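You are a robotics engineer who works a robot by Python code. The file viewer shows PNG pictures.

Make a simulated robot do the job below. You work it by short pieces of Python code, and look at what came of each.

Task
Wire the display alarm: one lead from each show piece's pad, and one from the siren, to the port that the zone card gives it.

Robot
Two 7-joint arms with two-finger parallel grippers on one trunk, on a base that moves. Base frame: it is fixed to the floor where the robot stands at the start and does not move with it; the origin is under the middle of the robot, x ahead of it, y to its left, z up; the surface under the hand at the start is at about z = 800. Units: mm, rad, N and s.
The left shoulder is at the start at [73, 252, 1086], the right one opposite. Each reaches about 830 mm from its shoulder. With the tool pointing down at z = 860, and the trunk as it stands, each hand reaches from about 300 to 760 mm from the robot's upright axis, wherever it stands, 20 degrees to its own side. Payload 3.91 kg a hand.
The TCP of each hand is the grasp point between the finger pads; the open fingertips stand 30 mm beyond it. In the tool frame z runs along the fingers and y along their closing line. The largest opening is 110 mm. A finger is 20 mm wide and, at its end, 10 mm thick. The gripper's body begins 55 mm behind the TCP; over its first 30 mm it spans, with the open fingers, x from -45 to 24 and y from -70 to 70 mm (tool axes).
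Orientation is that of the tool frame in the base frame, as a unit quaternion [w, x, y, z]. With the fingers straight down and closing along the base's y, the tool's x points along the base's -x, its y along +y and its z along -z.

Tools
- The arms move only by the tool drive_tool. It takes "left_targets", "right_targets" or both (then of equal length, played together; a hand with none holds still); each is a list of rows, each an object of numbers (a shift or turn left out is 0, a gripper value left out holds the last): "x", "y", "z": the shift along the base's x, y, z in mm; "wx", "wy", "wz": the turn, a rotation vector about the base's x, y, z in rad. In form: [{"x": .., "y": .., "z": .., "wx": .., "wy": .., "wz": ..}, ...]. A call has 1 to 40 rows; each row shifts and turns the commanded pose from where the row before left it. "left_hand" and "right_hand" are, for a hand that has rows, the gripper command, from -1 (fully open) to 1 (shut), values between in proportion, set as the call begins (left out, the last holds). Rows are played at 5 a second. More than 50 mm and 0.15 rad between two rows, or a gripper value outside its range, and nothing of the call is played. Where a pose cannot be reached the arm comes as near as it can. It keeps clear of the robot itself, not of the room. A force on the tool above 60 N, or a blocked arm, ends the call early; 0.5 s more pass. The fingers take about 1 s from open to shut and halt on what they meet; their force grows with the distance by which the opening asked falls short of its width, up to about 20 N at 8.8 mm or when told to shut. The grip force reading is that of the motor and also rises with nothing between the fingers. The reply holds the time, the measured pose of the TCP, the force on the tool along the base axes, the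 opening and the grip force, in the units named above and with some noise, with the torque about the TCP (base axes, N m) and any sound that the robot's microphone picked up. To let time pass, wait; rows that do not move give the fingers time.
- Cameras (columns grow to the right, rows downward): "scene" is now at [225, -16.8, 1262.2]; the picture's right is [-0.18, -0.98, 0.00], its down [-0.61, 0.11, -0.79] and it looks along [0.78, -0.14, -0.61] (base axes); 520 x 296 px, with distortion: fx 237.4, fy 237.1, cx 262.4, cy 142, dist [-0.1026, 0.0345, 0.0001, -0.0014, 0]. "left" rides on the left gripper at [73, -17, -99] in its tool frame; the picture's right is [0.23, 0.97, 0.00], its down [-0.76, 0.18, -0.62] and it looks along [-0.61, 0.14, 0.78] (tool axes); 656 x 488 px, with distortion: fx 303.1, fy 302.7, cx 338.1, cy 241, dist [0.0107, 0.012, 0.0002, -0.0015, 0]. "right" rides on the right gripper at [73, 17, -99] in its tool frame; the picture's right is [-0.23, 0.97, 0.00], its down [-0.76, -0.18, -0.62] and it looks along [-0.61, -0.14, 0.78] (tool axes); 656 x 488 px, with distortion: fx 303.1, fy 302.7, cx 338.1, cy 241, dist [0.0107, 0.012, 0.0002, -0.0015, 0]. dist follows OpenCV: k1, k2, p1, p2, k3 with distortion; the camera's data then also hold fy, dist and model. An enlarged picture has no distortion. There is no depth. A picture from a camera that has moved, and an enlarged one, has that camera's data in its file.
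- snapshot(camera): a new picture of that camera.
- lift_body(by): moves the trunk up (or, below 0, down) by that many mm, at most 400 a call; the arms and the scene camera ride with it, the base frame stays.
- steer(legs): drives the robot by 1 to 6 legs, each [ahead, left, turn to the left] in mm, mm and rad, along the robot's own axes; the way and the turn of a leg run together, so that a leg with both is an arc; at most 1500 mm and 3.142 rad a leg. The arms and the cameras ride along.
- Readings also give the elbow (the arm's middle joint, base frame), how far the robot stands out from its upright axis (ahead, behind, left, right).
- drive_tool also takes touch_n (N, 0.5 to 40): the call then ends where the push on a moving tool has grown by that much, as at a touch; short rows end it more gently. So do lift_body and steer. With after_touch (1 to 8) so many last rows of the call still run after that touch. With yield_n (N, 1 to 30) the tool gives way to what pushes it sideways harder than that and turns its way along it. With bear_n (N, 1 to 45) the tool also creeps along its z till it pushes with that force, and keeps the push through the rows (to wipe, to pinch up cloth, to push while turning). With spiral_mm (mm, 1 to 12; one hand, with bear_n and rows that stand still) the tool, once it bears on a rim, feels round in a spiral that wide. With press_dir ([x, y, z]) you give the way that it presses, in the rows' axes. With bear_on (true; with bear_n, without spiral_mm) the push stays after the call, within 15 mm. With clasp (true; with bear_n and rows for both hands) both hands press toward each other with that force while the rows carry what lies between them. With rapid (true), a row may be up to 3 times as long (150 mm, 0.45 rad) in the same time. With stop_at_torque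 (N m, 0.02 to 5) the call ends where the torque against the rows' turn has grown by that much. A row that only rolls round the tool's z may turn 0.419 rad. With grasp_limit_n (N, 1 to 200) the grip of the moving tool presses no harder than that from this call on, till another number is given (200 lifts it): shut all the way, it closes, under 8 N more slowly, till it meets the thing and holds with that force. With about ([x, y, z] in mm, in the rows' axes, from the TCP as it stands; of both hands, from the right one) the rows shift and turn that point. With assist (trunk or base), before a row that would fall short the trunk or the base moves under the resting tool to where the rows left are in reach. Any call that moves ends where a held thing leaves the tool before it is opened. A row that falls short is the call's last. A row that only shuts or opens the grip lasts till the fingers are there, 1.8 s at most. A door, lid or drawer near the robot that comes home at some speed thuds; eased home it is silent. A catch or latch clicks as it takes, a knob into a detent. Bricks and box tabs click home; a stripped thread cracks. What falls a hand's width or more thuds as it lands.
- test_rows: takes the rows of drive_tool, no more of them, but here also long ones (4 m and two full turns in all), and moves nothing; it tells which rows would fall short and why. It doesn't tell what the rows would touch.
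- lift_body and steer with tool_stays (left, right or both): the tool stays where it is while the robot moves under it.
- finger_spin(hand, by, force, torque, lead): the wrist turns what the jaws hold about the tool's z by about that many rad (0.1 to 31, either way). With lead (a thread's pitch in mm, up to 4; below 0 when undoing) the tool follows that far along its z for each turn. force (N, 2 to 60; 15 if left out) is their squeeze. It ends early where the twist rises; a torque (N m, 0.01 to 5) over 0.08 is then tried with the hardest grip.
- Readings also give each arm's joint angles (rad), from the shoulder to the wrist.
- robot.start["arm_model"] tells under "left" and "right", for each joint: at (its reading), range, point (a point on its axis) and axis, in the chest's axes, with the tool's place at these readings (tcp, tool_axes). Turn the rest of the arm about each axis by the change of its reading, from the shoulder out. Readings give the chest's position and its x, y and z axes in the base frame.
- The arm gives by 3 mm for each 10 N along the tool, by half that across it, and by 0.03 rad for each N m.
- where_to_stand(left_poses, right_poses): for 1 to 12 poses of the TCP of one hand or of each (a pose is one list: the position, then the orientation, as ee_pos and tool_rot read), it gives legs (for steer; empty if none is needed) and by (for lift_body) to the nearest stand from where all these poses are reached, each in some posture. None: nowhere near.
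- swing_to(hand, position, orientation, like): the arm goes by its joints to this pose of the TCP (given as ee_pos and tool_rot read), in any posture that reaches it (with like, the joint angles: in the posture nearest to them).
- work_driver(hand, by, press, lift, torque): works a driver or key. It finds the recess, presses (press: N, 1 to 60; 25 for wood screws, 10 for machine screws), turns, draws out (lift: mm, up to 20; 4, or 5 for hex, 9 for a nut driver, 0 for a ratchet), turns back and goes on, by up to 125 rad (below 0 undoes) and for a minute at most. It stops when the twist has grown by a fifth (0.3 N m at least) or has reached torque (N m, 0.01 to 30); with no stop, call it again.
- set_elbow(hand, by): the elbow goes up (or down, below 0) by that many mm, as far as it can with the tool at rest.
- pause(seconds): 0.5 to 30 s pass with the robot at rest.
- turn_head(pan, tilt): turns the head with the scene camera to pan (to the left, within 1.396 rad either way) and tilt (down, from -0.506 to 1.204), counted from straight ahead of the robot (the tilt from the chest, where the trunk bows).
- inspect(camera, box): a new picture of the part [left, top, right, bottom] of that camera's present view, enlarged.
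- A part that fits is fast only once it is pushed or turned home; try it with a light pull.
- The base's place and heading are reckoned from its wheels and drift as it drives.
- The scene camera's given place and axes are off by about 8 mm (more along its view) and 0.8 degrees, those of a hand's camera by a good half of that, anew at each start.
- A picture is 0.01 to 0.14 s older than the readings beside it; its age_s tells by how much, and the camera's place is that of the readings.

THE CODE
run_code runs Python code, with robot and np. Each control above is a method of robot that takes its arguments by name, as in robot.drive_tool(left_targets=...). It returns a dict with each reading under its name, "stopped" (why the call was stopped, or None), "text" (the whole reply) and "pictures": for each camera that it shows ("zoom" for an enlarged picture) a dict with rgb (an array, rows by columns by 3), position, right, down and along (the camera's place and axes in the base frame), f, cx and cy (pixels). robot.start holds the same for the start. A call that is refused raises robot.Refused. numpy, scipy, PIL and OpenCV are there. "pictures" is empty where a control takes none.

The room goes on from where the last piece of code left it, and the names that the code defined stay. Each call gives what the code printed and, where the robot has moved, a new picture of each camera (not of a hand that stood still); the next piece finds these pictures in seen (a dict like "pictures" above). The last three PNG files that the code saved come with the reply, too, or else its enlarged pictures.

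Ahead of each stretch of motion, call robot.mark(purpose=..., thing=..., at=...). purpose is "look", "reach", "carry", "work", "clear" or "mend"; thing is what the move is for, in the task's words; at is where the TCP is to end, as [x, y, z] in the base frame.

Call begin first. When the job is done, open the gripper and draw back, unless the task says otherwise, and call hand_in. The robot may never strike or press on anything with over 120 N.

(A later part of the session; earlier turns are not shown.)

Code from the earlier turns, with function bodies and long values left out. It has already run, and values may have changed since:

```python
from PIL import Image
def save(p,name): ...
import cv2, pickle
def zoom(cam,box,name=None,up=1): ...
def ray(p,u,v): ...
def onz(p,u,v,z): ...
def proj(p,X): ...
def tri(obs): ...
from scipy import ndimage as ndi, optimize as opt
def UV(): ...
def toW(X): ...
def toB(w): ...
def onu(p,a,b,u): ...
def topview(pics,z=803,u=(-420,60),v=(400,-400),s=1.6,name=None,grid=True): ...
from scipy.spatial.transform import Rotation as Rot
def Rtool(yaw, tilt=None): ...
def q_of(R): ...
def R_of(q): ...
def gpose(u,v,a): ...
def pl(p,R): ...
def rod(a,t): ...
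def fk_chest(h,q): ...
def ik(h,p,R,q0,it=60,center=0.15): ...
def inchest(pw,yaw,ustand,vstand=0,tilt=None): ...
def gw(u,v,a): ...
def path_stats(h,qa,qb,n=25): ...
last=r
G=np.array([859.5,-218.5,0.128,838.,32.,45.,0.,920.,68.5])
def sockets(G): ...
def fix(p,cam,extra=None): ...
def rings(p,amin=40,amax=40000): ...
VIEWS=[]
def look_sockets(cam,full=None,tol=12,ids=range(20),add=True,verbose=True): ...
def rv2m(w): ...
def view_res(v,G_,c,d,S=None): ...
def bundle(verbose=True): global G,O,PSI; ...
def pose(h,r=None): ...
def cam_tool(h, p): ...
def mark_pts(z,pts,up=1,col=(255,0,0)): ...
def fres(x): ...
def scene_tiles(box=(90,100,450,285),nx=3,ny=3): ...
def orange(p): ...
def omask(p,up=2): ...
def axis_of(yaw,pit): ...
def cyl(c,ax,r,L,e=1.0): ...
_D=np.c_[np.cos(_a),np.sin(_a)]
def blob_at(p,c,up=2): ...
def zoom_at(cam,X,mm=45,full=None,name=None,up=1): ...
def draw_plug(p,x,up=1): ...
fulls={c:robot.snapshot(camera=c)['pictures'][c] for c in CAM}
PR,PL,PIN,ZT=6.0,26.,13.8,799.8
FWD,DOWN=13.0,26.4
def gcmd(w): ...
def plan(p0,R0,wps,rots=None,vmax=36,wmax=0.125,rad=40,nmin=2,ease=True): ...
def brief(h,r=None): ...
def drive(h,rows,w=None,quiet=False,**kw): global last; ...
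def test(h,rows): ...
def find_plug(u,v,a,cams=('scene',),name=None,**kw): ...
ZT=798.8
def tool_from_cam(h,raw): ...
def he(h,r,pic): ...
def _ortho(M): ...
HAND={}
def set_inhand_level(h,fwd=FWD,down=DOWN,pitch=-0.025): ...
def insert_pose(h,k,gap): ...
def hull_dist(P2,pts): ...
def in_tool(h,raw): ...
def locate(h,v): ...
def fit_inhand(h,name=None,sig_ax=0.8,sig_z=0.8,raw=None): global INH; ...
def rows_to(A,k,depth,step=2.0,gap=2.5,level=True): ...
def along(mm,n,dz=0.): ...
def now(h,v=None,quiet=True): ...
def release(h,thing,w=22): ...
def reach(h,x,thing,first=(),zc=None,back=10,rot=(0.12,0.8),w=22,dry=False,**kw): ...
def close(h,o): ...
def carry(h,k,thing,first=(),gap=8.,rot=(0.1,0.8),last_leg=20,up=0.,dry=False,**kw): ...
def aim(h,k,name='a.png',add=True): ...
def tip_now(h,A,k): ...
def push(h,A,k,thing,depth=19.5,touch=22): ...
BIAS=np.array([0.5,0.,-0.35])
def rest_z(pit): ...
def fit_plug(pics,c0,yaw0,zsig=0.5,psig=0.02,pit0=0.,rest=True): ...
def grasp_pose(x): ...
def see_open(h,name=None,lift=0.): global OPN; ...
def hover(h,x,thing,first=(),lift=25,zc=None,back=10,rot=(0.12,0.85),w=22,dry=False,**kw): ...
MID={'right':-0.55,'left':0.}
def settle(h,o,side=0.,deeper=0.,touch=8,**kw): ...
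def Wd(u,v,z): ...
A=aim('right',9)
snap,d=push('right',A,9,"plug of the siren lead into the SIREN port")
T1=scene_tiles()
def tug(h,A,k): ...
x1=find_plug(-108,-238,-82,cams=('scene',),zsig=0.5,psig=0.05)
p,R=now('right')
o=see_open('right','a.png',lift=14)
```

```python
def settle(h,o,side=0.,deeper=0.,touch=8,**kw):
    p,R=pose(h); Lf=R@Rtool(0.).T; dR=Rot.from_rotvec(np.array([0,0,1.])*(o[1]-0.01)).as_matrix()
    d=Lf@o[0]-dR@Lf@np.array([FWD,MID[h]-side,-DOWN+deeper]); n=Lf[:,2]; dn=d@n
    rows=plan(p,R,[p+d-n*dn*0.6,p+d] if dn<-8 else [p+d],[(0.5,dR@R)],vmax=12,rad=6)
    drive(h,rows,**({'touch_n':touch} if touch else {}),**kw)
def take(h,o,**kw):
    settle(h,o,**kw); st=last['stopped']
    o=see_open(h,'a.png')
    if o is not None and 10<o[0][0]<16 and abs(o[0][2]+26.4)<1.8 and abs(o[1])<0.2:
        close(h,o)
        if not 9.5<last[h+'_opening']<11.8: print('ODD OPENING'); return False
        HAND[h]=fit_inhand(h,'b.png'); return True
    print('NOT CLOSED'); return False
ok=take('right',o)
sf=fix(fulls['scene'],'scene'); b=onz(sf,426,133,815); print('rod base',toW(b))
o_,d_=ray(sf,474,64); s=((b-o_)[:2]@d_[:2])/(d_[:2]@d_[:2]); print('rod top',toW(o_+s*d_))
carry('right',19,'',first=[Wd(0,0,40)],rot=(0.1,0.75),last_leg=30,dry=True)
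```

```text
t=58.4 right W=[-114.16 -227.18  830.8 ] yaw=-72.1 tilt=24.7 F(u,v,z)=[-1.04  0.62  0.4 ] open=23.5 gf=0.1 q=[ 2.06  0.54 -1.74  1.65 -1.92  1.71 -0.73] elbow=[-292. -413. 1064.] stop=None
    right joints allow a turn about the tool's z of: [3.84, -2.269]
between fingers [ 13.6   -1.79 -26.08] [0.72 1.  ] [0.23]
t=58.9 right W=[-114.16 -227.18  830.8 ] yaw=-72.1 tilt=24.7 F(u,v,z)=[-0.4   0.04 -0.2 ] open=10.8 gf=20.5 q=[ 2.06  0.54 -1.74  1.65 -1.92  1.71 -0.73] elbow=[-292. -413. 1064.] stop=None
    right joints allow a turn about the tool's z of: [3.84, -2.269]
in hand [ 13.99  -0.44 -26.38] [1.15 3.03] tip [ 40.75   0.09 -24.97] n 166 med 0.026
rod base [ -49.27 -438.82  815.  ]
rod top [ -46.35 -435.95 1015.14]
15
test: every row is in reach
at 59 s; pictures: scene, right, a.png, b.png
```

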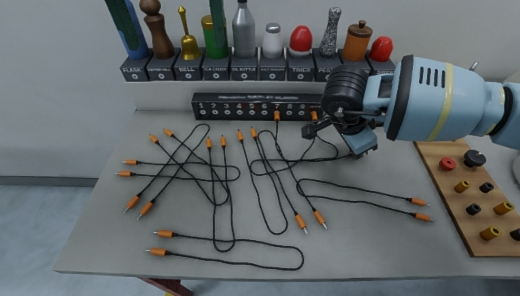

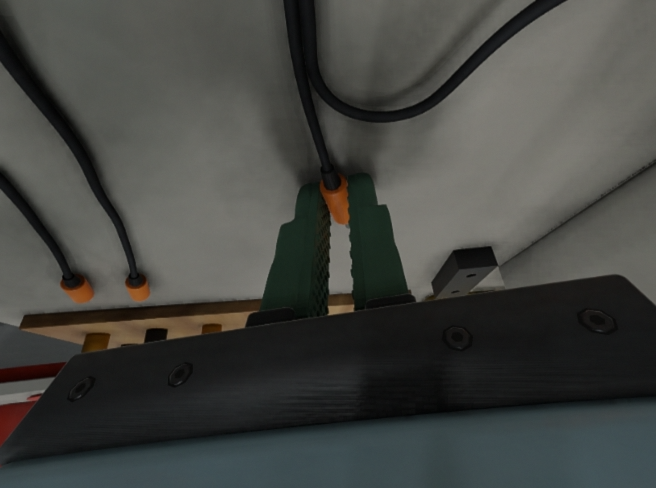

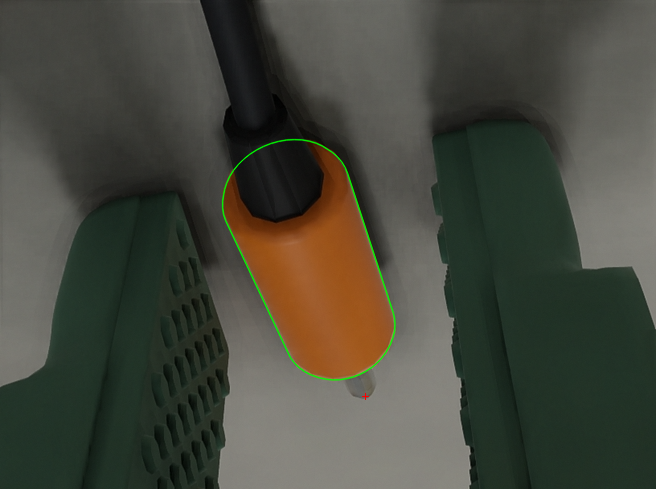

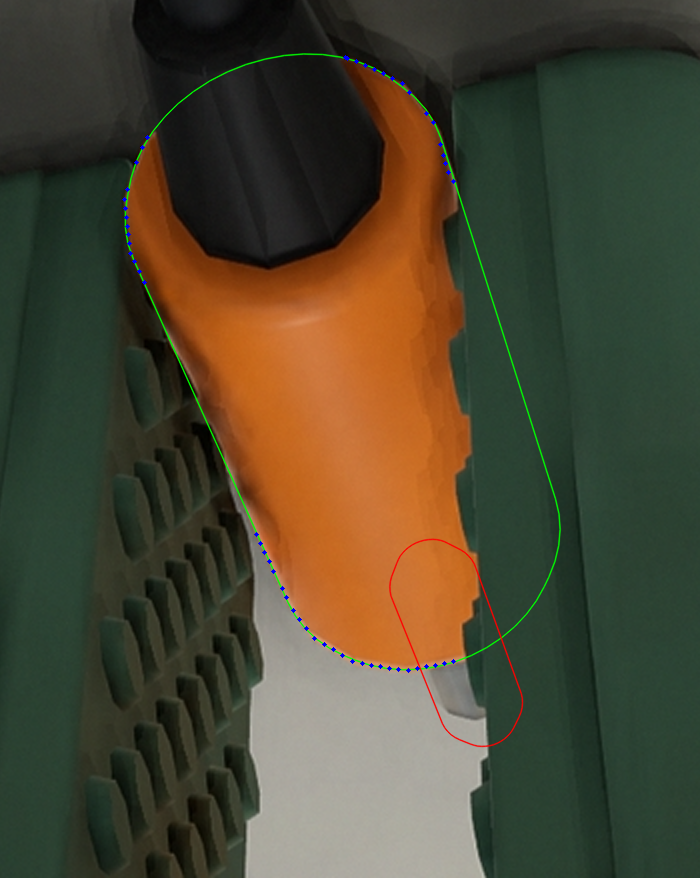

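```python
def plug_in(h,k,thing,maxoff=5):
    A=aim(h,k); d=toW(A['tip'])-toW(sockets(G)[k])
    if A['n']<1 or np.hypot(d[1],d[2])>maxoff or not -15<d[0]<-3 or A['ax']@UV()[0]<np.cos(np.radians(8)): print('NOT PUSHED'); return A,False
    snap,d=push(h,A,k,thing)
    if snap and d[0]>12.5: d=tug(h,A,k); return A,d[0]>12.5
    print('NO SNAP'); return A,False
carry('right',19,"other plug to the siren's socket",first=[Wd(0,0,40)],rot=(0.1,0.75),last_leg=30,vmax=28)
A=aim('right',19)
```

```text
t=60.7 right W=[ -94.44 -246.44  890.4 ] yaw=-44.5 tilt=23.9 F(u,v,z)=[ 0.2  -0.02 -0.8 ] open=0.0 gf=15.6 q=[ 2.17  0.67 -1.71  1.77 -1.94  1.61 -1.24] elbow=[-311. -454. 1099.] stop=stopped in row 7 (right hand): the held thing left the tool; the commanded pose is now the measured one
    right joints allow a turn about the tool's z of: [4.363, -1.745] | stopped in row 7 (right hand): the held thing left the tool; the commanded pose is now the measured one
aim [  -8.34 -309.93  941.12]
Traceback (most recent call last):
  File "code45", line 9, in <module>
    A=aim('right',19)
  File "code34", line 17, in aim
    c,a=fit_inhand(h,name); c=c+Rtool(0.).T@BIAS
        ~~~~~~~~~~^^^^^^^^
  File "code28", line 9, in fit_inhand
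    ar=ndi.sum(m,lab,range(1,n+1)); m=np.isin(lab,np.nonzero(ar>0.02*ar.max())[0]+1)
                                                                     ~~~~~~^^
ValueError: zero-size array to reduction operation maximum which has no identity
at 61 s; pictures: scene, right, 341_zoom.png, 342_zoom.png, 343_zoom.png
```

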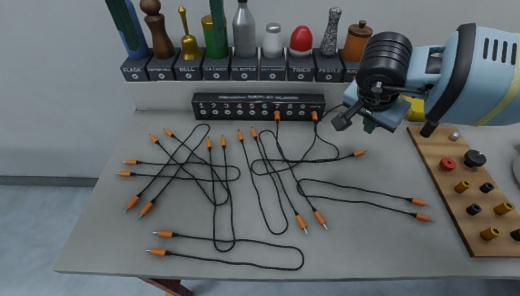

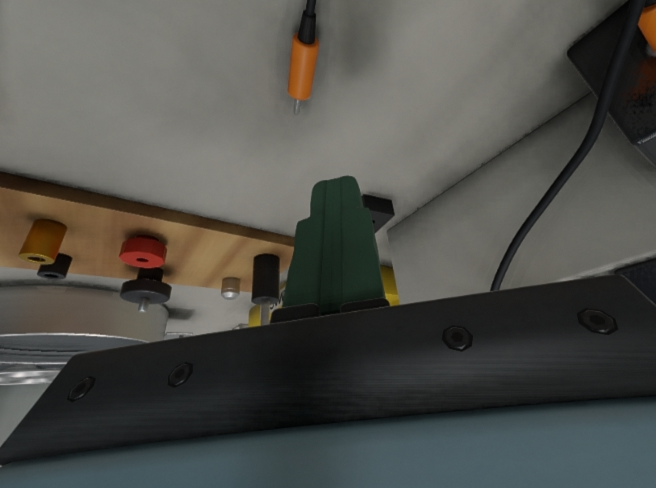

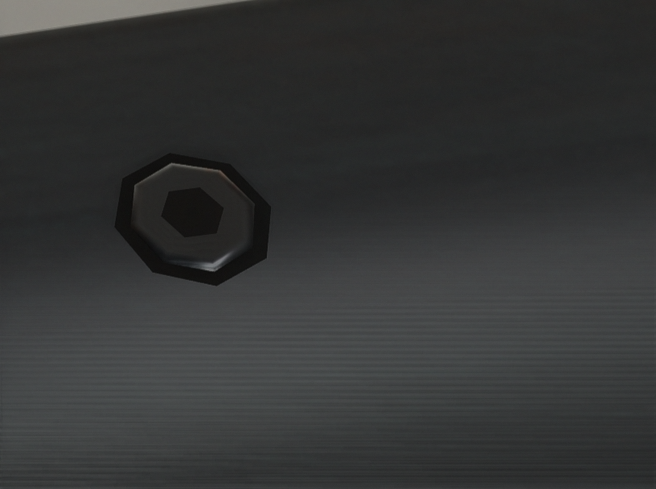

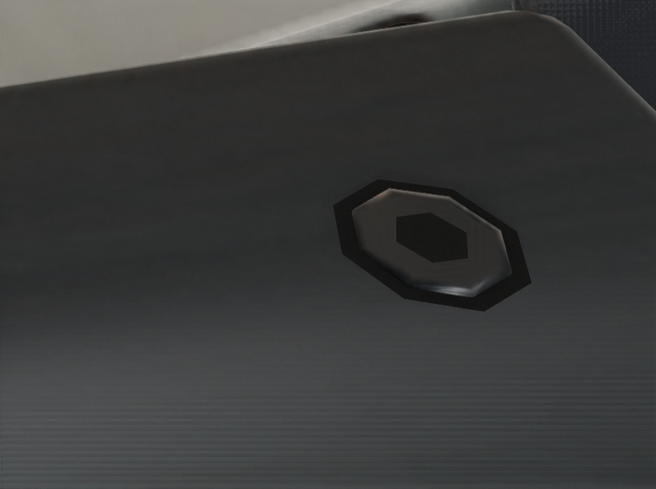

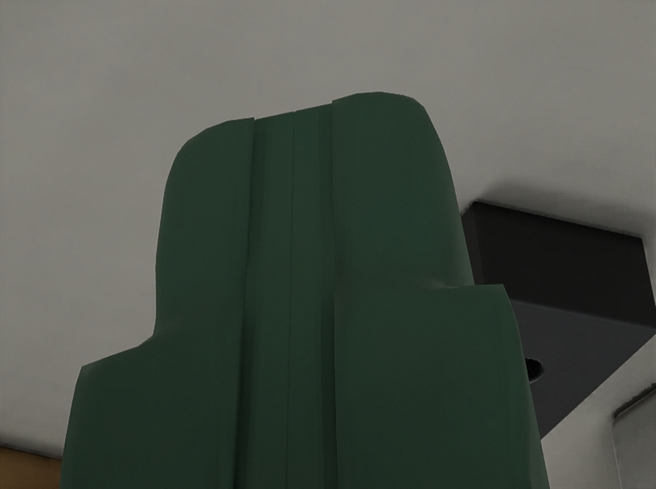

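```python
TILT=np.radians(20); FWD,DOWN=9.5,25.5
def take(h,o,**kw):
    settle(h,o,**kw)
    o=see_open(h,'a.png')
    if o is not None and 7.8<o[0][0]<11.5 and -26.6<o[0][2]<-22 and abs(o[1])<0.2:
        close(h,o)
        if not 9.5<last[h+'_opening']<11.8: print('ODD OPENING'); return False
        HAND[h]=fit_inhand(h,'b.png'); return True
    print('NOT CLOSED'); return False
def close(h,o):
    drive(h,[dict(x=0.)],w=0); set_inhand_level(h,o[0][0],-o[0][2],0.01)
x1=find_plug(-108,-240,-70,cams=('scene','right'),zsig=0.5,psig=0.05)
_m=robot.mark
p,R=now('right'); pg,Rg=grasp_pose(x1); ph=pg+[0,0,14]
robot.mark(purpose='mend',thing='slipped plug of the siren lead',at=pg.tolist())
drive('right',plan(p,R,[ph+[0,0,18],ph],[(0.8,Rg)],vmax=14),w=24); print('aim',toW(ph))
o=see_open('right','a.png',lift=14)
ok=take('right',o)
```

```text
plug [-110.66 -240.39  804.34] [-70.15  -0.09] [0.51, 0.39]
t=62.2 right W=[-112.79 -232.16  843.7 ] yaw=-70.0 tilt=20.0 F(u,v,z)=[-0.43 -1.16 -1.  ] open=24.1 gf=0.1 q=[ 2.06  0.59 -1.68  1.68 -1.88  1.68 -0.81] elbow=[-298. -432. 1067.] stop=None
    right joints allow a turn about the tool's z of: [3.84, -2.094]
aim [-113.89 -231.46  844.3 ]
between fingers [ 11.36  -2.18 -39.61] [0.19 1.6 ] [0.18]
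t=63.2 right W=[-115.95 -236.14  830.9 ] yaw=-70.4 tilt=19.9 F(u,v,z)=[0.26 0.57 3.5 ] open=24.1 gf=0.3 q=[ 2.04  0.59 -1.69  1.68 -1.9   1.66 -0.79] elbow=[-300. -431. 1059.] stop=None
    right joints allow a turn about the tool's z of: [4.014, -2.269]
between fingers [  8.49   1.17 -25.87] [0.47 0.41] [0.2]
t=63.8 right W=[-116.36 -236.19  830.9 ] yaw=-70.5 tilt=20.0 F(u,v,z)=[-1.37 -0.55  2.7 ] open=11.2 gf=20.0 q=[ 2.04  0.59 -1.69  1.68 -1.9   1.66 -0.79] elbow=[-300. -431. 1059.] stop=None
    right joints allow a turn about the tool's z of: [4.014, -2.269]
in hand [  8.81  -0.36 -26.15] [0.48 2.83] tip [ 35.57  -0.13 -24.83] n 169 med 0.029
at 64 s; pictures: scene, right, a.png, b.png
```

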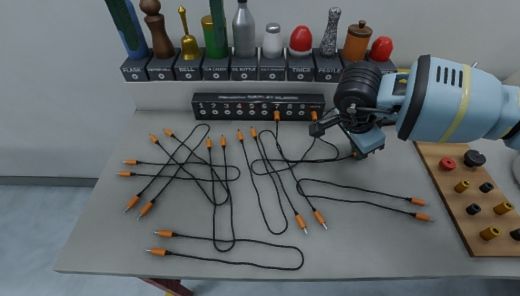

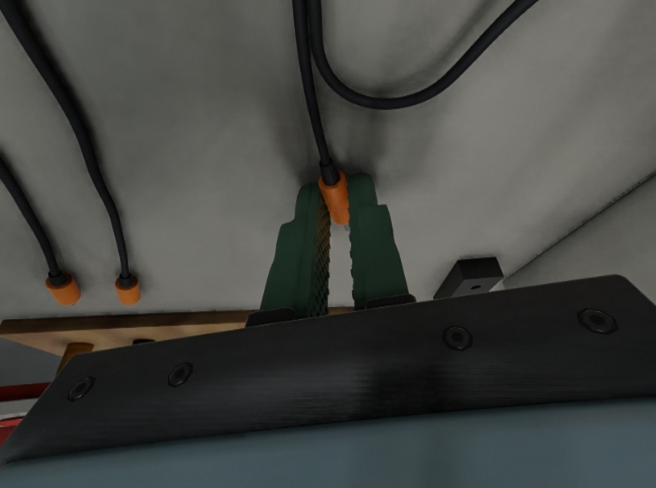

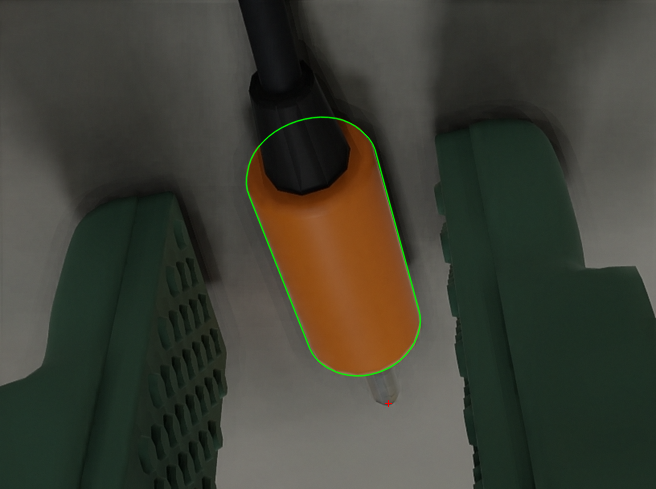

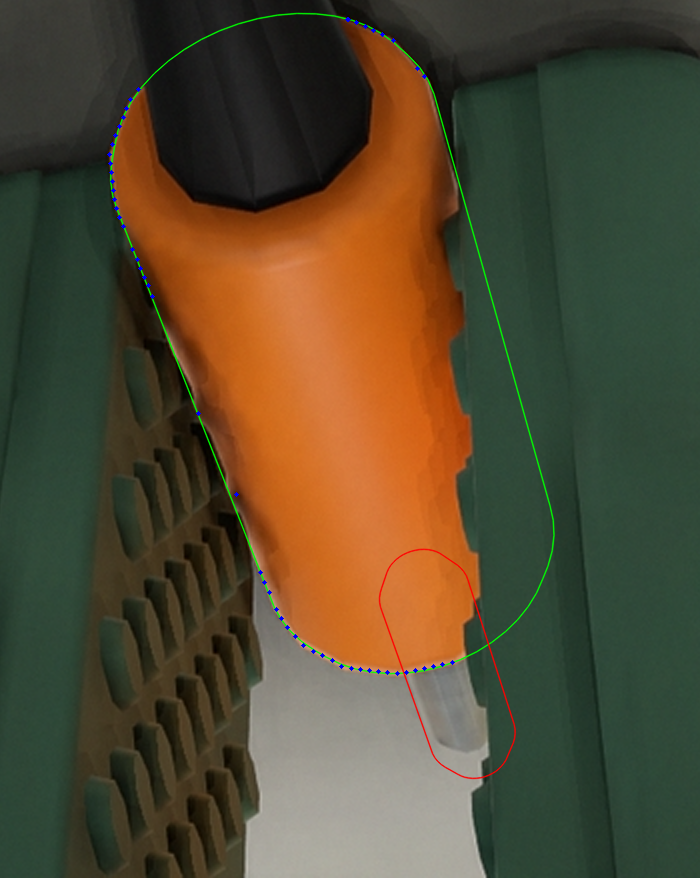

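```python
Tp=[fix(zoom('scene',b),'scene') for b in ([115,10,215,85],[200,10,300,85],[285,10,385,85])]
zt=Tp[1]
S=sockets(G); Image.fromarray(mark_pts(zt,proj(zt,np.array([S[14]+[0,0,z] for z in (20,25,30)]+[S[14]+[0,0,25]+UV()[0]*u for u in (10,20,30,40)])),2)).save('b.png')
_=topview(Tp,z=938,u=(20,140),v=(360,-360),s=1.8,name='a.png')
```

```text
at 64 s; pictures: b.png, a.png
```

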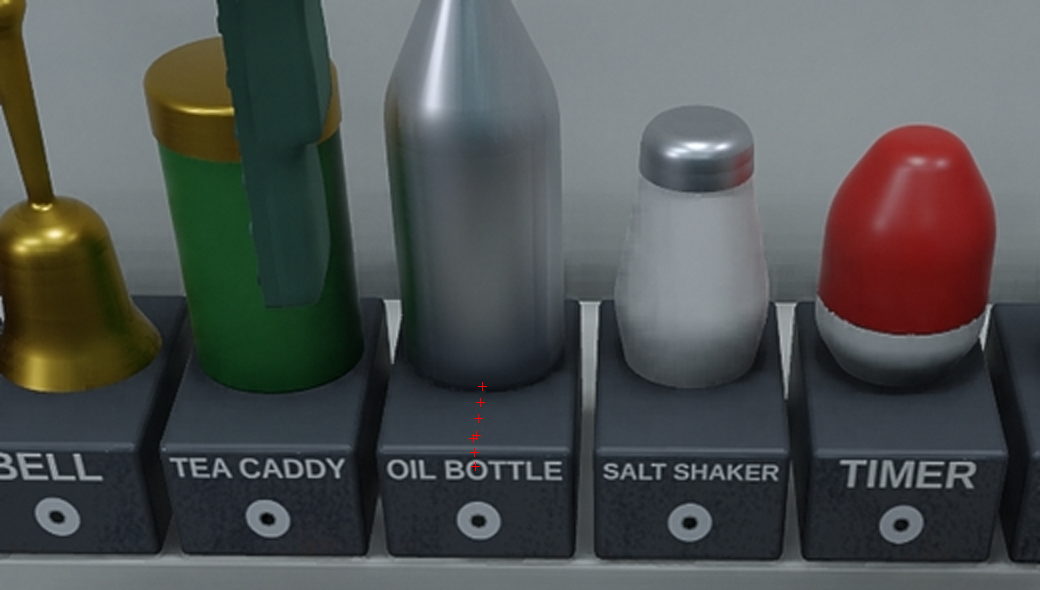

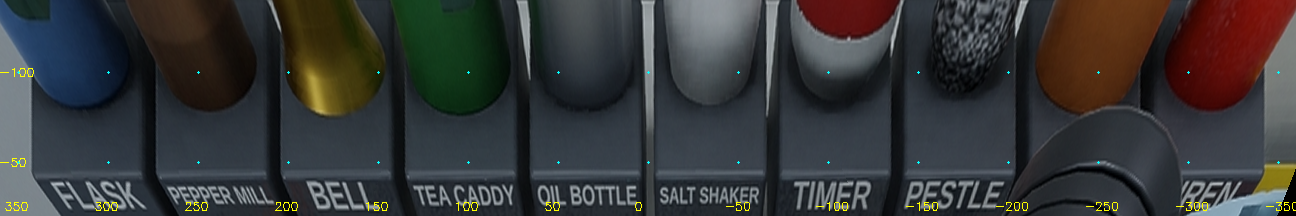

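```python
PB=np.radians(1.6)
def unbias(c,a):
    tip=c+Rtool(0.).T@BIAS+a*(PL/2+PIN); Rl=Rtool(0.); al=Rl@a
    a2=Rl.T@axis_of(np.arctan2(al[1],al[0]),np.arcsin(al[2])-PB); return tip-a2*(PL/2+PIN),a2
def aim(h,k,name='a.png',add=True):
    v=look_sockets(h,add=False,verbose=False)
    if add and len(v['ids'])>=2: VIEWS.append(v)
    c,a=unbias(*fit_inhand(h,name))
    if len(v['ids'])>=1: pt,Rt_=locate(h,v)
    else: pt,Rt_=now(h,v); print('NO RINGS')
    tip=pt+Rt_@(c+a*(PL/2+PIN)); ax=Rt_@a; U,V=UV()
    print('tip-socket',toW(tip)-toW(sockets(G)[k]),'axis yaw,pitch',np.degrees([np.arcsin(ax@V),np.arcsin(ax[2])]),'rings',v['ids'].tolist())
    return dict(c=c,a=a,p=pt,R=Rt_,tip=tip,ax=ax,n=len(v['ids']))
def insert_pose(h,k,gap):
    c,a=unbias(*HAND[h]); U,V=UV()
    y=np.array([0,1.,0])-a*a[1]; y/=np.linalg.norm(y)
    R=np.c_[U,V,[0,0,1.]]@np.c_[a,y,np.cross(a,y)].T
    return sockets(G)[k]-U*gap-R@(c+a*(PL/2+PIN)),R
carry('right',19,"other plug to the siren's socket",first=[Wd(0,0,40)],rot=(0.1,0.75),last_leg=30,vmax=26,gap=7)
if not last['stopped']: A=aim('right',19)
```

```text
t=67.3 right W=[  -3.6  -310.63  940.5 ] yaw=-0.4 tilt=18.5 F(u,v,z)=[ 1.04  0.29 -0.5 ] open=11.2 gf=20.3 q=[ 2.2   0.74 -1.59  1.38 -1.72  1.37 -2.46] elbow=[-327. -472. 1103.] stop=None
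    right joints allow a turn about the tool's z of: [5.411, -0.524]
aim [  -3.5  -310.19  939.98]
in hand [  9.26  -0.45 -26.54] [0.34 3.44] tip [ 36.01  -0.29 -24.93] n 177 med 0.036
view corr [-0.48  0.07  0.47] [0.   0.01 0.  ] rms 0.001 n 1
tip-socket [-7.71  1.33 -0.59] axis yaw,pitch [-0.12  0.52] rings [17]
at 67 s; pictures: scene, right, a.png
```

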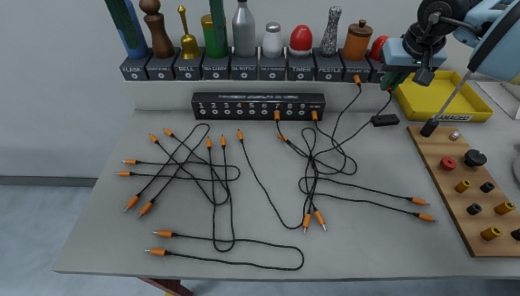

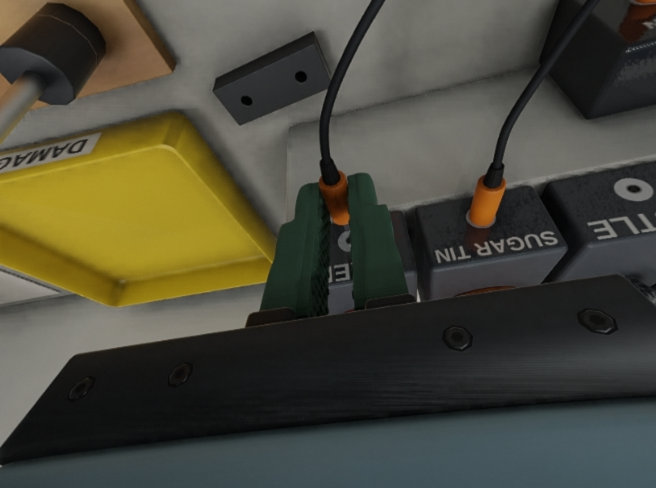

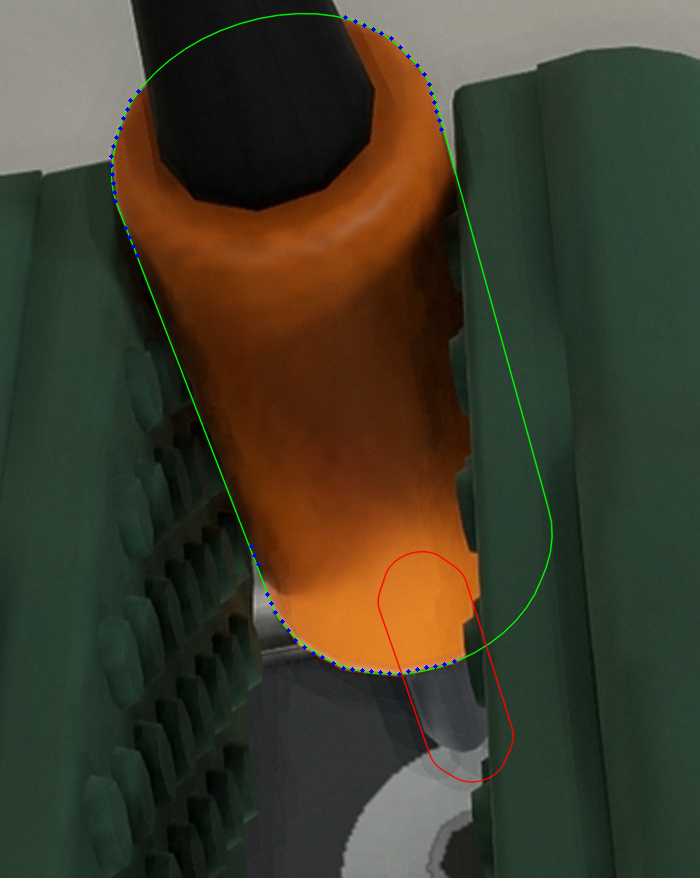

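```python
def ring_edges(pf,S,rr,span=2.5,n=120):
    U,V=UV(); an=np.linspace(0,2*np.pi,n,endpoint=False); D=np.outer(np.cos(an),V)+np.outer(np.sin(an),[0,0,1.])
    im=cv2.GaussianBlur(np.asarray(pf['rgb']).astype(np.float32),(0,0),1.0); ss=np.arange(-span,span+.01,0.05); out=[]
    for a_,d in zip(an,D):
        px=proj(pf,S+np.outer(rr+ss,d))
        if px.min()<1 or px[:,0].max()>im.shape[1]-2 or px[:,1].max()>im.shape[0]-2: continue
        c=np.stack([ndi.map_coordinates(im[...,k],[px[:,1],px[:,0]],order=1) for k in range(3)],1); g=c.mean(1)
        gr=np.r_[np.zeros(6),g[:-12]-g[12:],np.zeros(6)]; i=int(np.argmax(gr)); a,b=c[max(i-8,0)],c[min(i+8,len(ss)-1)]
        if gr[i]<0.3*a.mean() or a.mean()<55 or (a.max()-a.min())>0.15*a.mean() or i<8 or i>len(ss)-9: continue
        if b[1]>1.2*b[0] and b[1]>1.08*b[2]: continue
        w=np.maximum(gr[i-6:i+7]-0.5*gr[i],0); out.append((a_,rr+(w*ss[i-6:i+7]).sum()/w.sum()))
    return np.array(out)
def arc_fit(E,rr=None):
    P=np.c_[E[:,1]*np.cos(E[:,0]),E[:,1]*np.sin(E[:,0])]; best=None
    if rr is None:
        s=opt.least_squares(lambda x:np.linalg.norm(P-x[:2],axis=1)-x[2],[0,0,7.5],loss='cauchy',f_scale=0.1); return s.x,(np.abs(s.fun)<0.15).sum()
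    for dv in np.arange(-2.5,2.6,0.25):
        for dz in np.arange(-2.5,2.6,0.25):
            k=np.abs(np.linalg.norm(P-[dv,dz],axis=1)-rr)<0.15
            if best is None or k.sum()>best[0]: best=(k.sum(),dv,dz)
    s=opt.least_squares(lambda x:np.linalg.norm(P-x,axis=1)-rr,best[1:],loss='cauchy',f_scale=0.08); return s.x,(np.abs(s.fun)<0.12).sum()
zz=zoom_at('right',sockets(G)[17],mm=15); print(arc_fit(ring_edges(zz,sockets(G)[17],7.5)))
zz=zoom_at('scene',sockets(G)[4],mm=15); print(arc_fit(ring_edges(zz,sockets(G)[4],7.5)))
zz=zoom_at('right',sockets(G)[19],mm=15); E=ring_edges(zz,sockets(G)[19],7.5); print(len(E),arc_fit(E),arc_fit(E,7.5))
U,V=UV(); Image.fromarray(mark_pts(zz,proj(zz,sockets(G)[19]+np.outer(E[:,1]*np.cos(E[:,0]),V)+np.outer(E[:,1]*np.sin(E[:,0]),[0,0,1.])),1)).save('a.png')
```

```text
(array([ 0.86, -0.17,  7.07]), np.int64(105))
(array([-0.09,  0.26,  7.09]), np.int64(114))
60 (array([ 0.89, -0.38,  7.04]), np.int64(57)) (array([ 1.41, -0.5 ]), np.int64(39))
at 67 s; pictures: a.png
```

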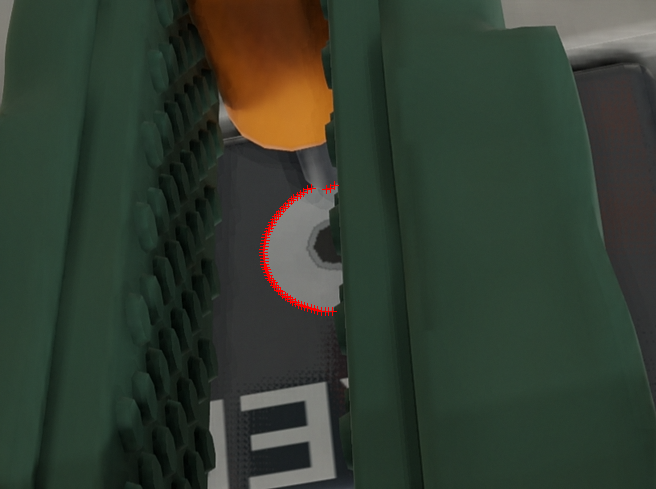

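```python
def add_arc(h,v,k):
    if k in v['ids']: return v
    S=sockets(G)[k]; U,V=UV(); zz=zoom_at(h,S,mm=15)
    if zz is None: return v
    E=ring_edges(zz,S,7.05,span=4.0)
    if len(E)<20: return v
    P=np.c_[E[:,1]*np.cos(E[:,0]),E[:,1]*np.sin(E[:,0])]
    g=np.arange(-3.5,3.6,0.2); C=np.stack(np.meshgrid(g,g),-1).reshape(-1,2)
    cnt=(np.abs(np.linalg.norm(P[None]-C[:,None],axis=2)-7.05)<0.15).sum(1)
    s=opt.least_squares(lambda x:np.linalg.norm(P-x,axis=1)-7.05,C[np.argmax(cnt)],loss='cauchy',f_scale=0.08); n=(np.abs(s.fun)<0.12).sum()
    print('arc',s.x,n)
    if n<28: return v
    px=proj(zz,S+V*s.x[0]+[0,0,s.x[1]])[0]; xy=[(px[0]-zz['cx'])/zz['f'],(px[1]-zz['cy'])/zz['f']]
    w=dict(v); w['ids']=np.r_[v['ids'],k].astype(int); w['xy']=np.vstack([v['xy'].reshape(-1,2),xy]); return w
def aim(h,k,name='a.png',add=True):
    v=look_sockets(h,add=False,verbose=False)
    if add and len(v['ids'])>=2: VIEWS.append(v)
    v=add_arc(h,v,k)
    c,a=unbias(*fit_inhand(h,name))
    if len(v['ids'])>=1: pt,Rt_=locate(h,v)
    else: pt,Rt_=now(h,v); print('NO RINGS')
    tip=pt+Rt_@(c+a*(PL/2+PIN)); ax=Rt_@a; U,V=UV()
    print('tip-socket',toW(tip)-toW(sockets(G)[k]),'axis yaw,pitch',np.degrees([np.arcsin(ax@V),np.arcsin(ax[2])]),'rings',v['ids'].tolist())
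    return dict(c=c,a=a,p=pt,R=Rt_,tip=tip,ax=ax,n=len(v['ids']))
def plug_in(h,k,thing,maxoff=5):
    A=aim(h,k); d=toW(A['tip'])-toW(sockets(G)[k])
    if A['n']<1 or np.hypot(d[1],d[2])>maxoff or not -15<d[0]<-3 or A['ax']@UV()[0]<np.cos(np.radians(8)): print('NOT PUSHED'); return A,False
    snap,d=push(h,A,k,thing)
    if snap: d=tug(h,A,k); return A,True
    print('NO SNAP'); return A,False
A,ok=plug_in('right',19,"plug into the siren's socket")
T1=scene_tiles(); _=topview(T1,z=803,name='b.png')
```

```text
arc [ 0.9  -0.39] 57
in hand [  9.27  -0.45 -26.55] [0.36 3.47] tip [ 36.02  -0.28 -24.93] n 179 med 0.038
view corr [-0.81  0.42  0.07] [0.02 0.01 0.13] rms 0.013 n 2
tip-socket [-7.89  0.99 -0.07] axis yaw,pitch [-0.03  0.55] rings [17, 19]
t=69.6 right W=[  18.99 -312.81  941.6 ] yaw=-0.2 tilt=17.5 F(u,v,z)=[-16.29   0.98   1.6 ] open=11.2 gf=19.7 q=[ 2.2   0.66 -1.61  1.22 -1.68  1.36 -2.55] elbow=[-310. -450. 1111.] stop=None
    right joints allow a turn about the tool's z of: [5.585, -0.349] | heard: snap
tip-socket [14.09 -0.81  0.91] rings 0
pull 5.2 N []
tip-socket [13.95 -0.29  1.53] rings 0
at 71 s; pictures: scene, right, a.png, b.png
```

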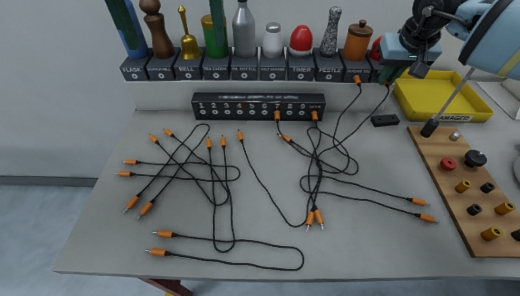

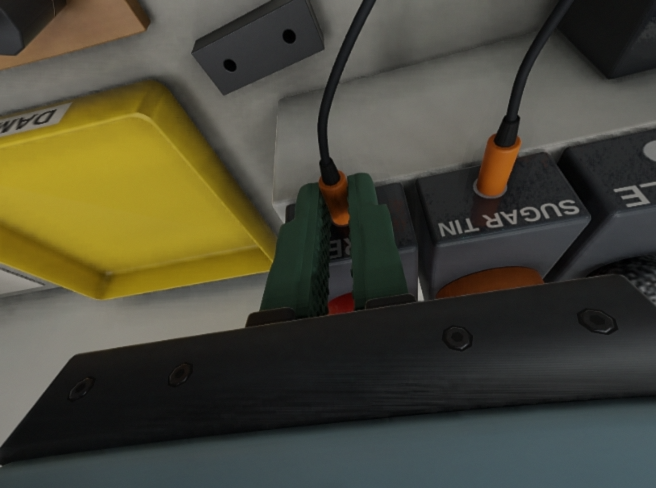

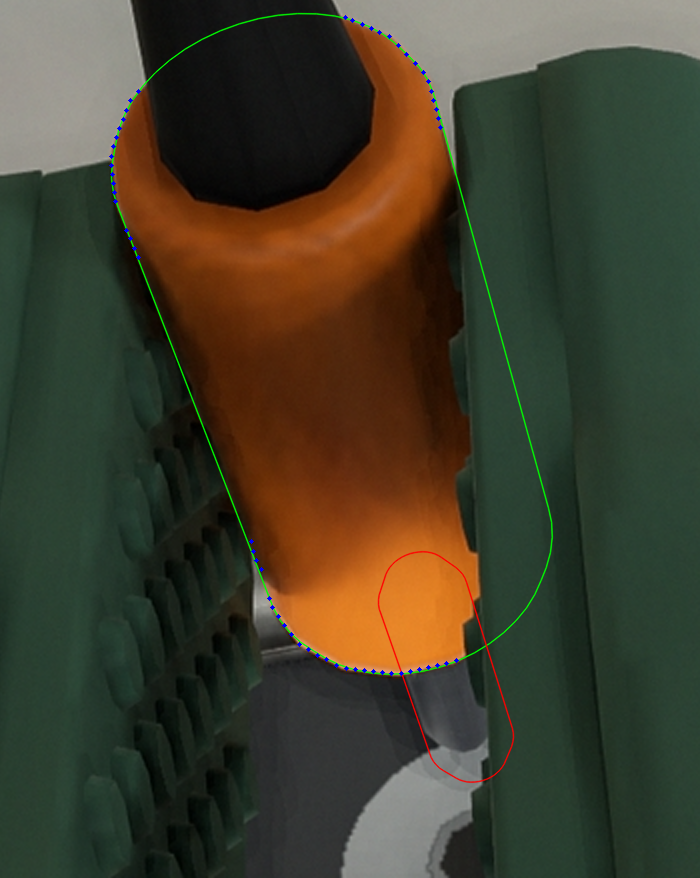

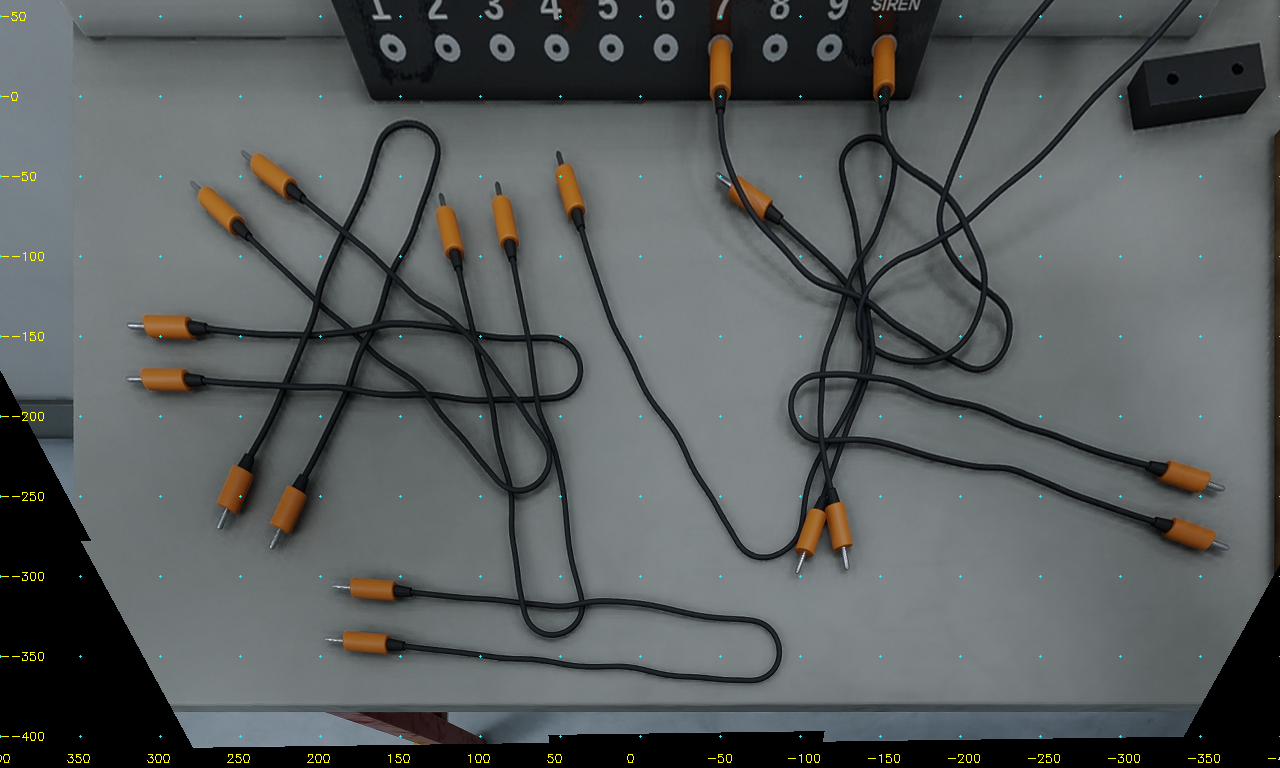

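```python
_=zoom('scene',[262,105,372,185],'a.png',2.2)
_=zoom('scene',[275,160,365,240],'b.png',2.2)
_=zoom('left',[50,0,230,150],'c.png',1.8)
```

```text
at 71 s; pictures: a.png, b.png, c.png
```

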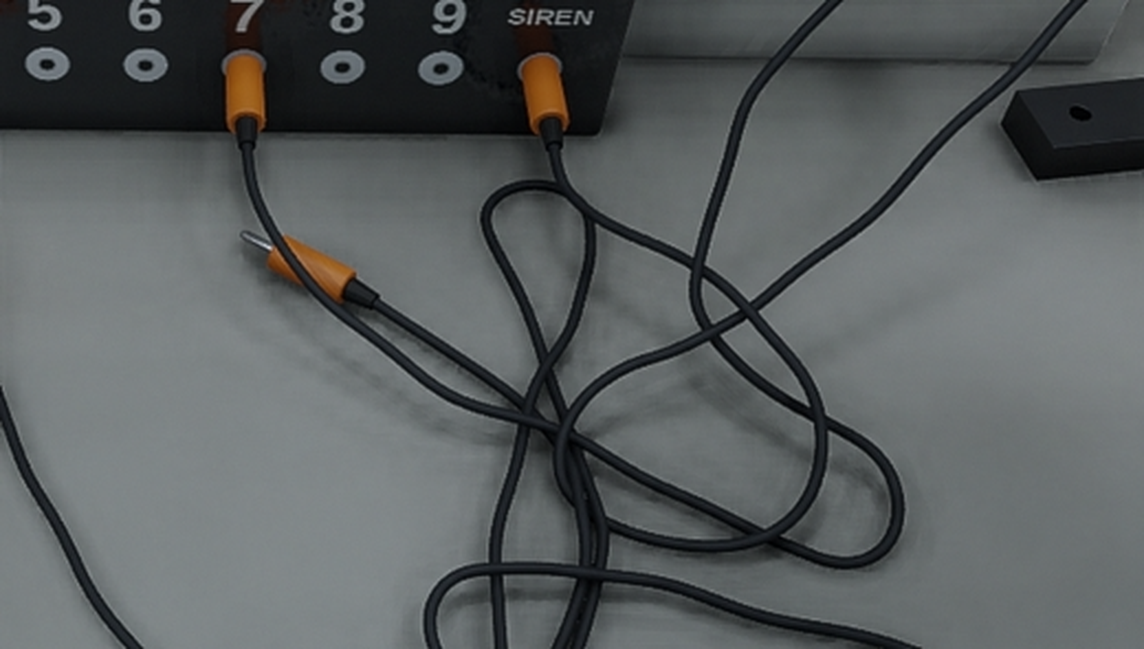

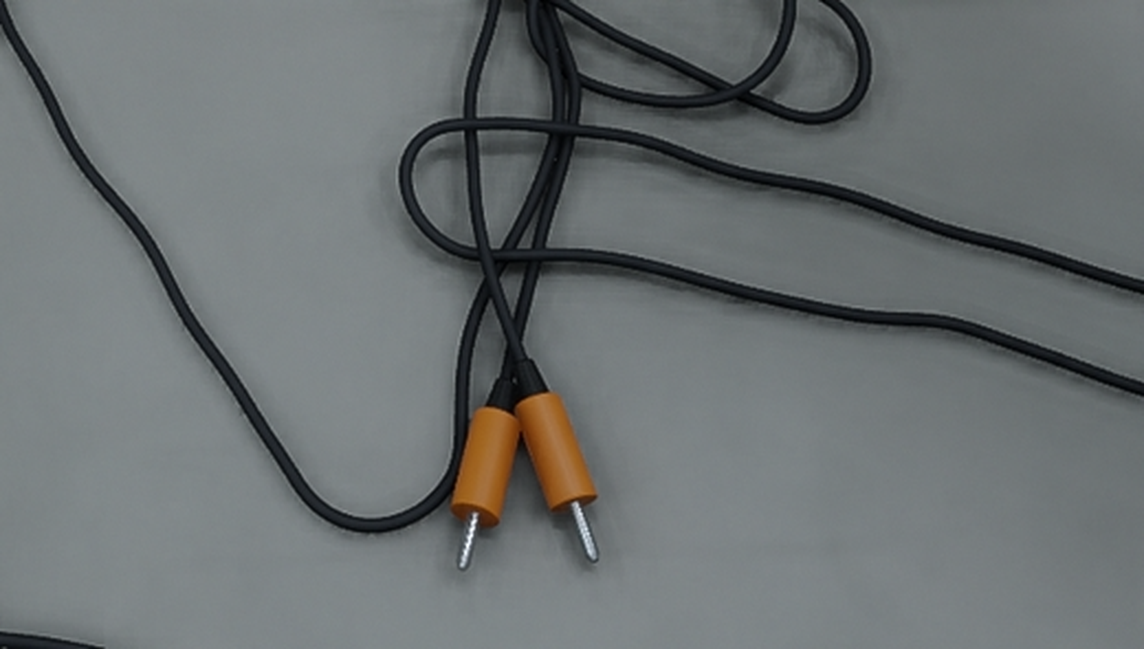

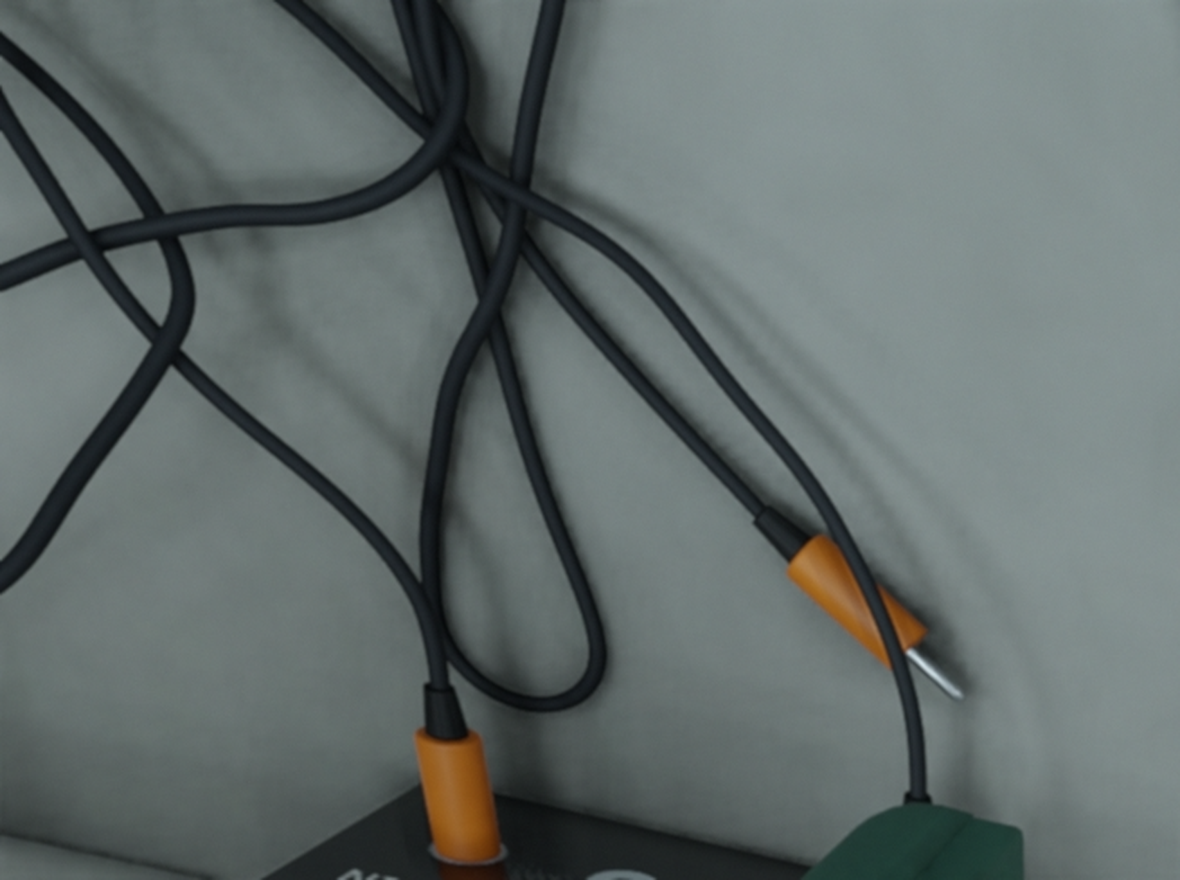

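```python
xf=find_plug(-64,-69,52,cams=('scene','left'),zsig=0.5,psig=0.05,name='a.png')
p,R=now('right')
xs=xf.copy(); xs[:3]+=-7*axis_of(xf[3]+np.pi/2,0)
t=hover('right',xs,'',first=[p+Wd(-25,0,25),toB([-70,-230,968.])],zc=930,back=5,rot=(0.2,0.9),lift=35,dry=True)
```

```text
plug [-52.79 -71.88 791.45] [ 35.51 -10.08] [1.43, 8.2]
14
test: every row is in reach
at 71 s; pictures: scene, a.png
```

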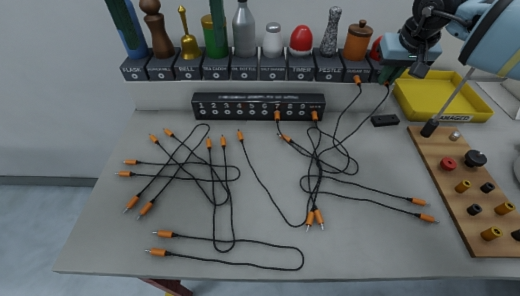

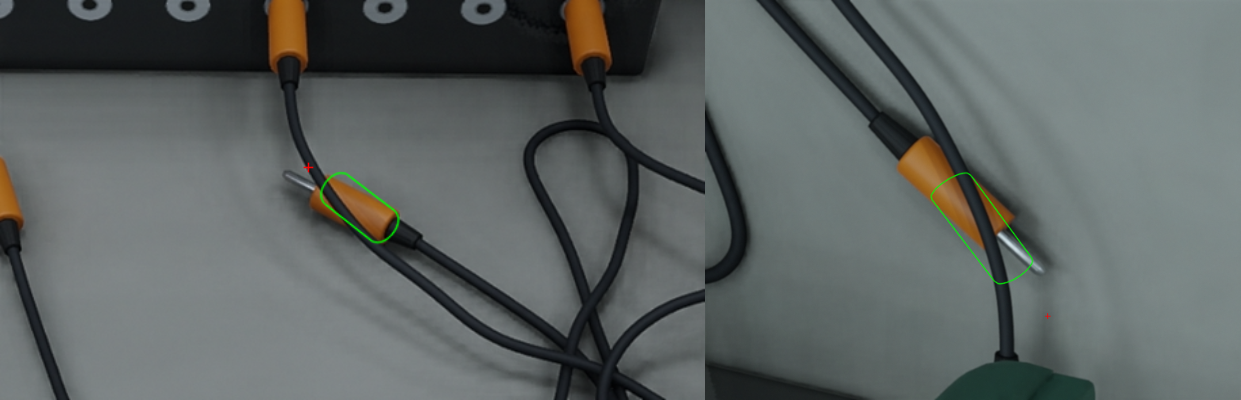

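```python
def blob_at(p,c,yaw=None,up=2,pit=0.,clip=None):
    m=omask(p,up)
    if clip is not None:
        roi=np.zeros(m.shape,np.uint8); cv2.fillConvexPoly(roi,cv2.convexHull((proj(p,cyl(c,axis_of(yaw,pit),PR+clip,PL+4*clip))*up).astype(np.int32)),1); m&=roi>0
    lab,n=ndi.label(m); px=proj(p,c)[0]*up+(up-1)/2
    if n==0: return None
    cs=np.array(ndi.center_of_mass(m,lab,range(1,n+1)))[:,::-1]; ar=ndi.sum(m,lab,range(1,n+1))
    dep=(c-p['position'])@p['along']; sc=p['f']/dep*up
    d=np.linalg.norm(cs-px,axis=1)/sc+np.where(ar/sc**2<40,1e3,0); k=int(np.argmin(d))
    if d[k]>14: return None
    ks=[k+1]
    if yaw is not None:
        ins=hull_dist(proj(p,cyl(c,axis_of(yaw,pit),PR,PL))*up,cs)/sc; ks+=[i+1 for i in range(n) if ins[i]<1.5 and ar[i]/sc**2>4]
    yy,xx=np.nonzero(np.isin(lab,ks)); P=(np.c_[xx,yy]-(up-1)/2)/up
    return (P@_D.T).max(0)+0.5/up, sc/up
def fit_plug(pics,c0,yaw0,zsig=0.5,psig=0.02,pit0=0.,rest=True,clip=None):
    obs=[(p,blob_at(p,c0,yaw0,pit=pit0,clip=clip)) for p in pics if p is not None]; obs=[(p,b) for p,b in obs if b is not None]
    if not obs: return None
    def f(x):
        P=cyl(x[:3],axis_of(x[3],x[4]),PR,PL,1.2)
        z=ZT+(rest_z(x[4]) if (rest and abs(x[4])>0.04) else PR)
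        return np.concatenate([((proj(p,P)@_D.T).max(0)-b[0])/b[1]/0.15/np.sqrt(6) for p,b in obs]+[[(x[2]-z)/zsig,(x[4]-pit0)/psig]])
    s=opt.least_squares(f,np.r_[c0,yaw0,pit0],loss='soft_l1',x_scale=[1,1,1,.03,.03])
    return s.x,[round(float(np.sqrt((s.fun[48*i:48*i+48]**2).mean())*0.15*np.sqrt(6)),2) for i in range(len(obs))]
xf=find_plug(-64,-69,52,cams=('scene','left'),zsig=0.5,psig=0.05,name='a.png')
xs=xf.copy(); xs[:3]+=-7*axis_of(xf[3]+np.pi/2,0)
t=hover('right',xs,'',first=[p+Wd(-25,0,25),toB([-70,-230,968.])],zc=930,back=5,rot=(0.2,0.9),lift=35,dry=True)
```

```text
plug [-67.99 -70.21 809.21] [57.47  0.46] [1.78, 1.12]
15
test: right hand would fall short: row 12 (row 12: joint 7 at its end (1 is at the shoulder); short by 20.0 mm and 0.07 rad; another posture of the arm reaches the last pose; with assist the robot looks for a place from which the rows are in reach)
at 71 s; pictures: scene, a.png
```

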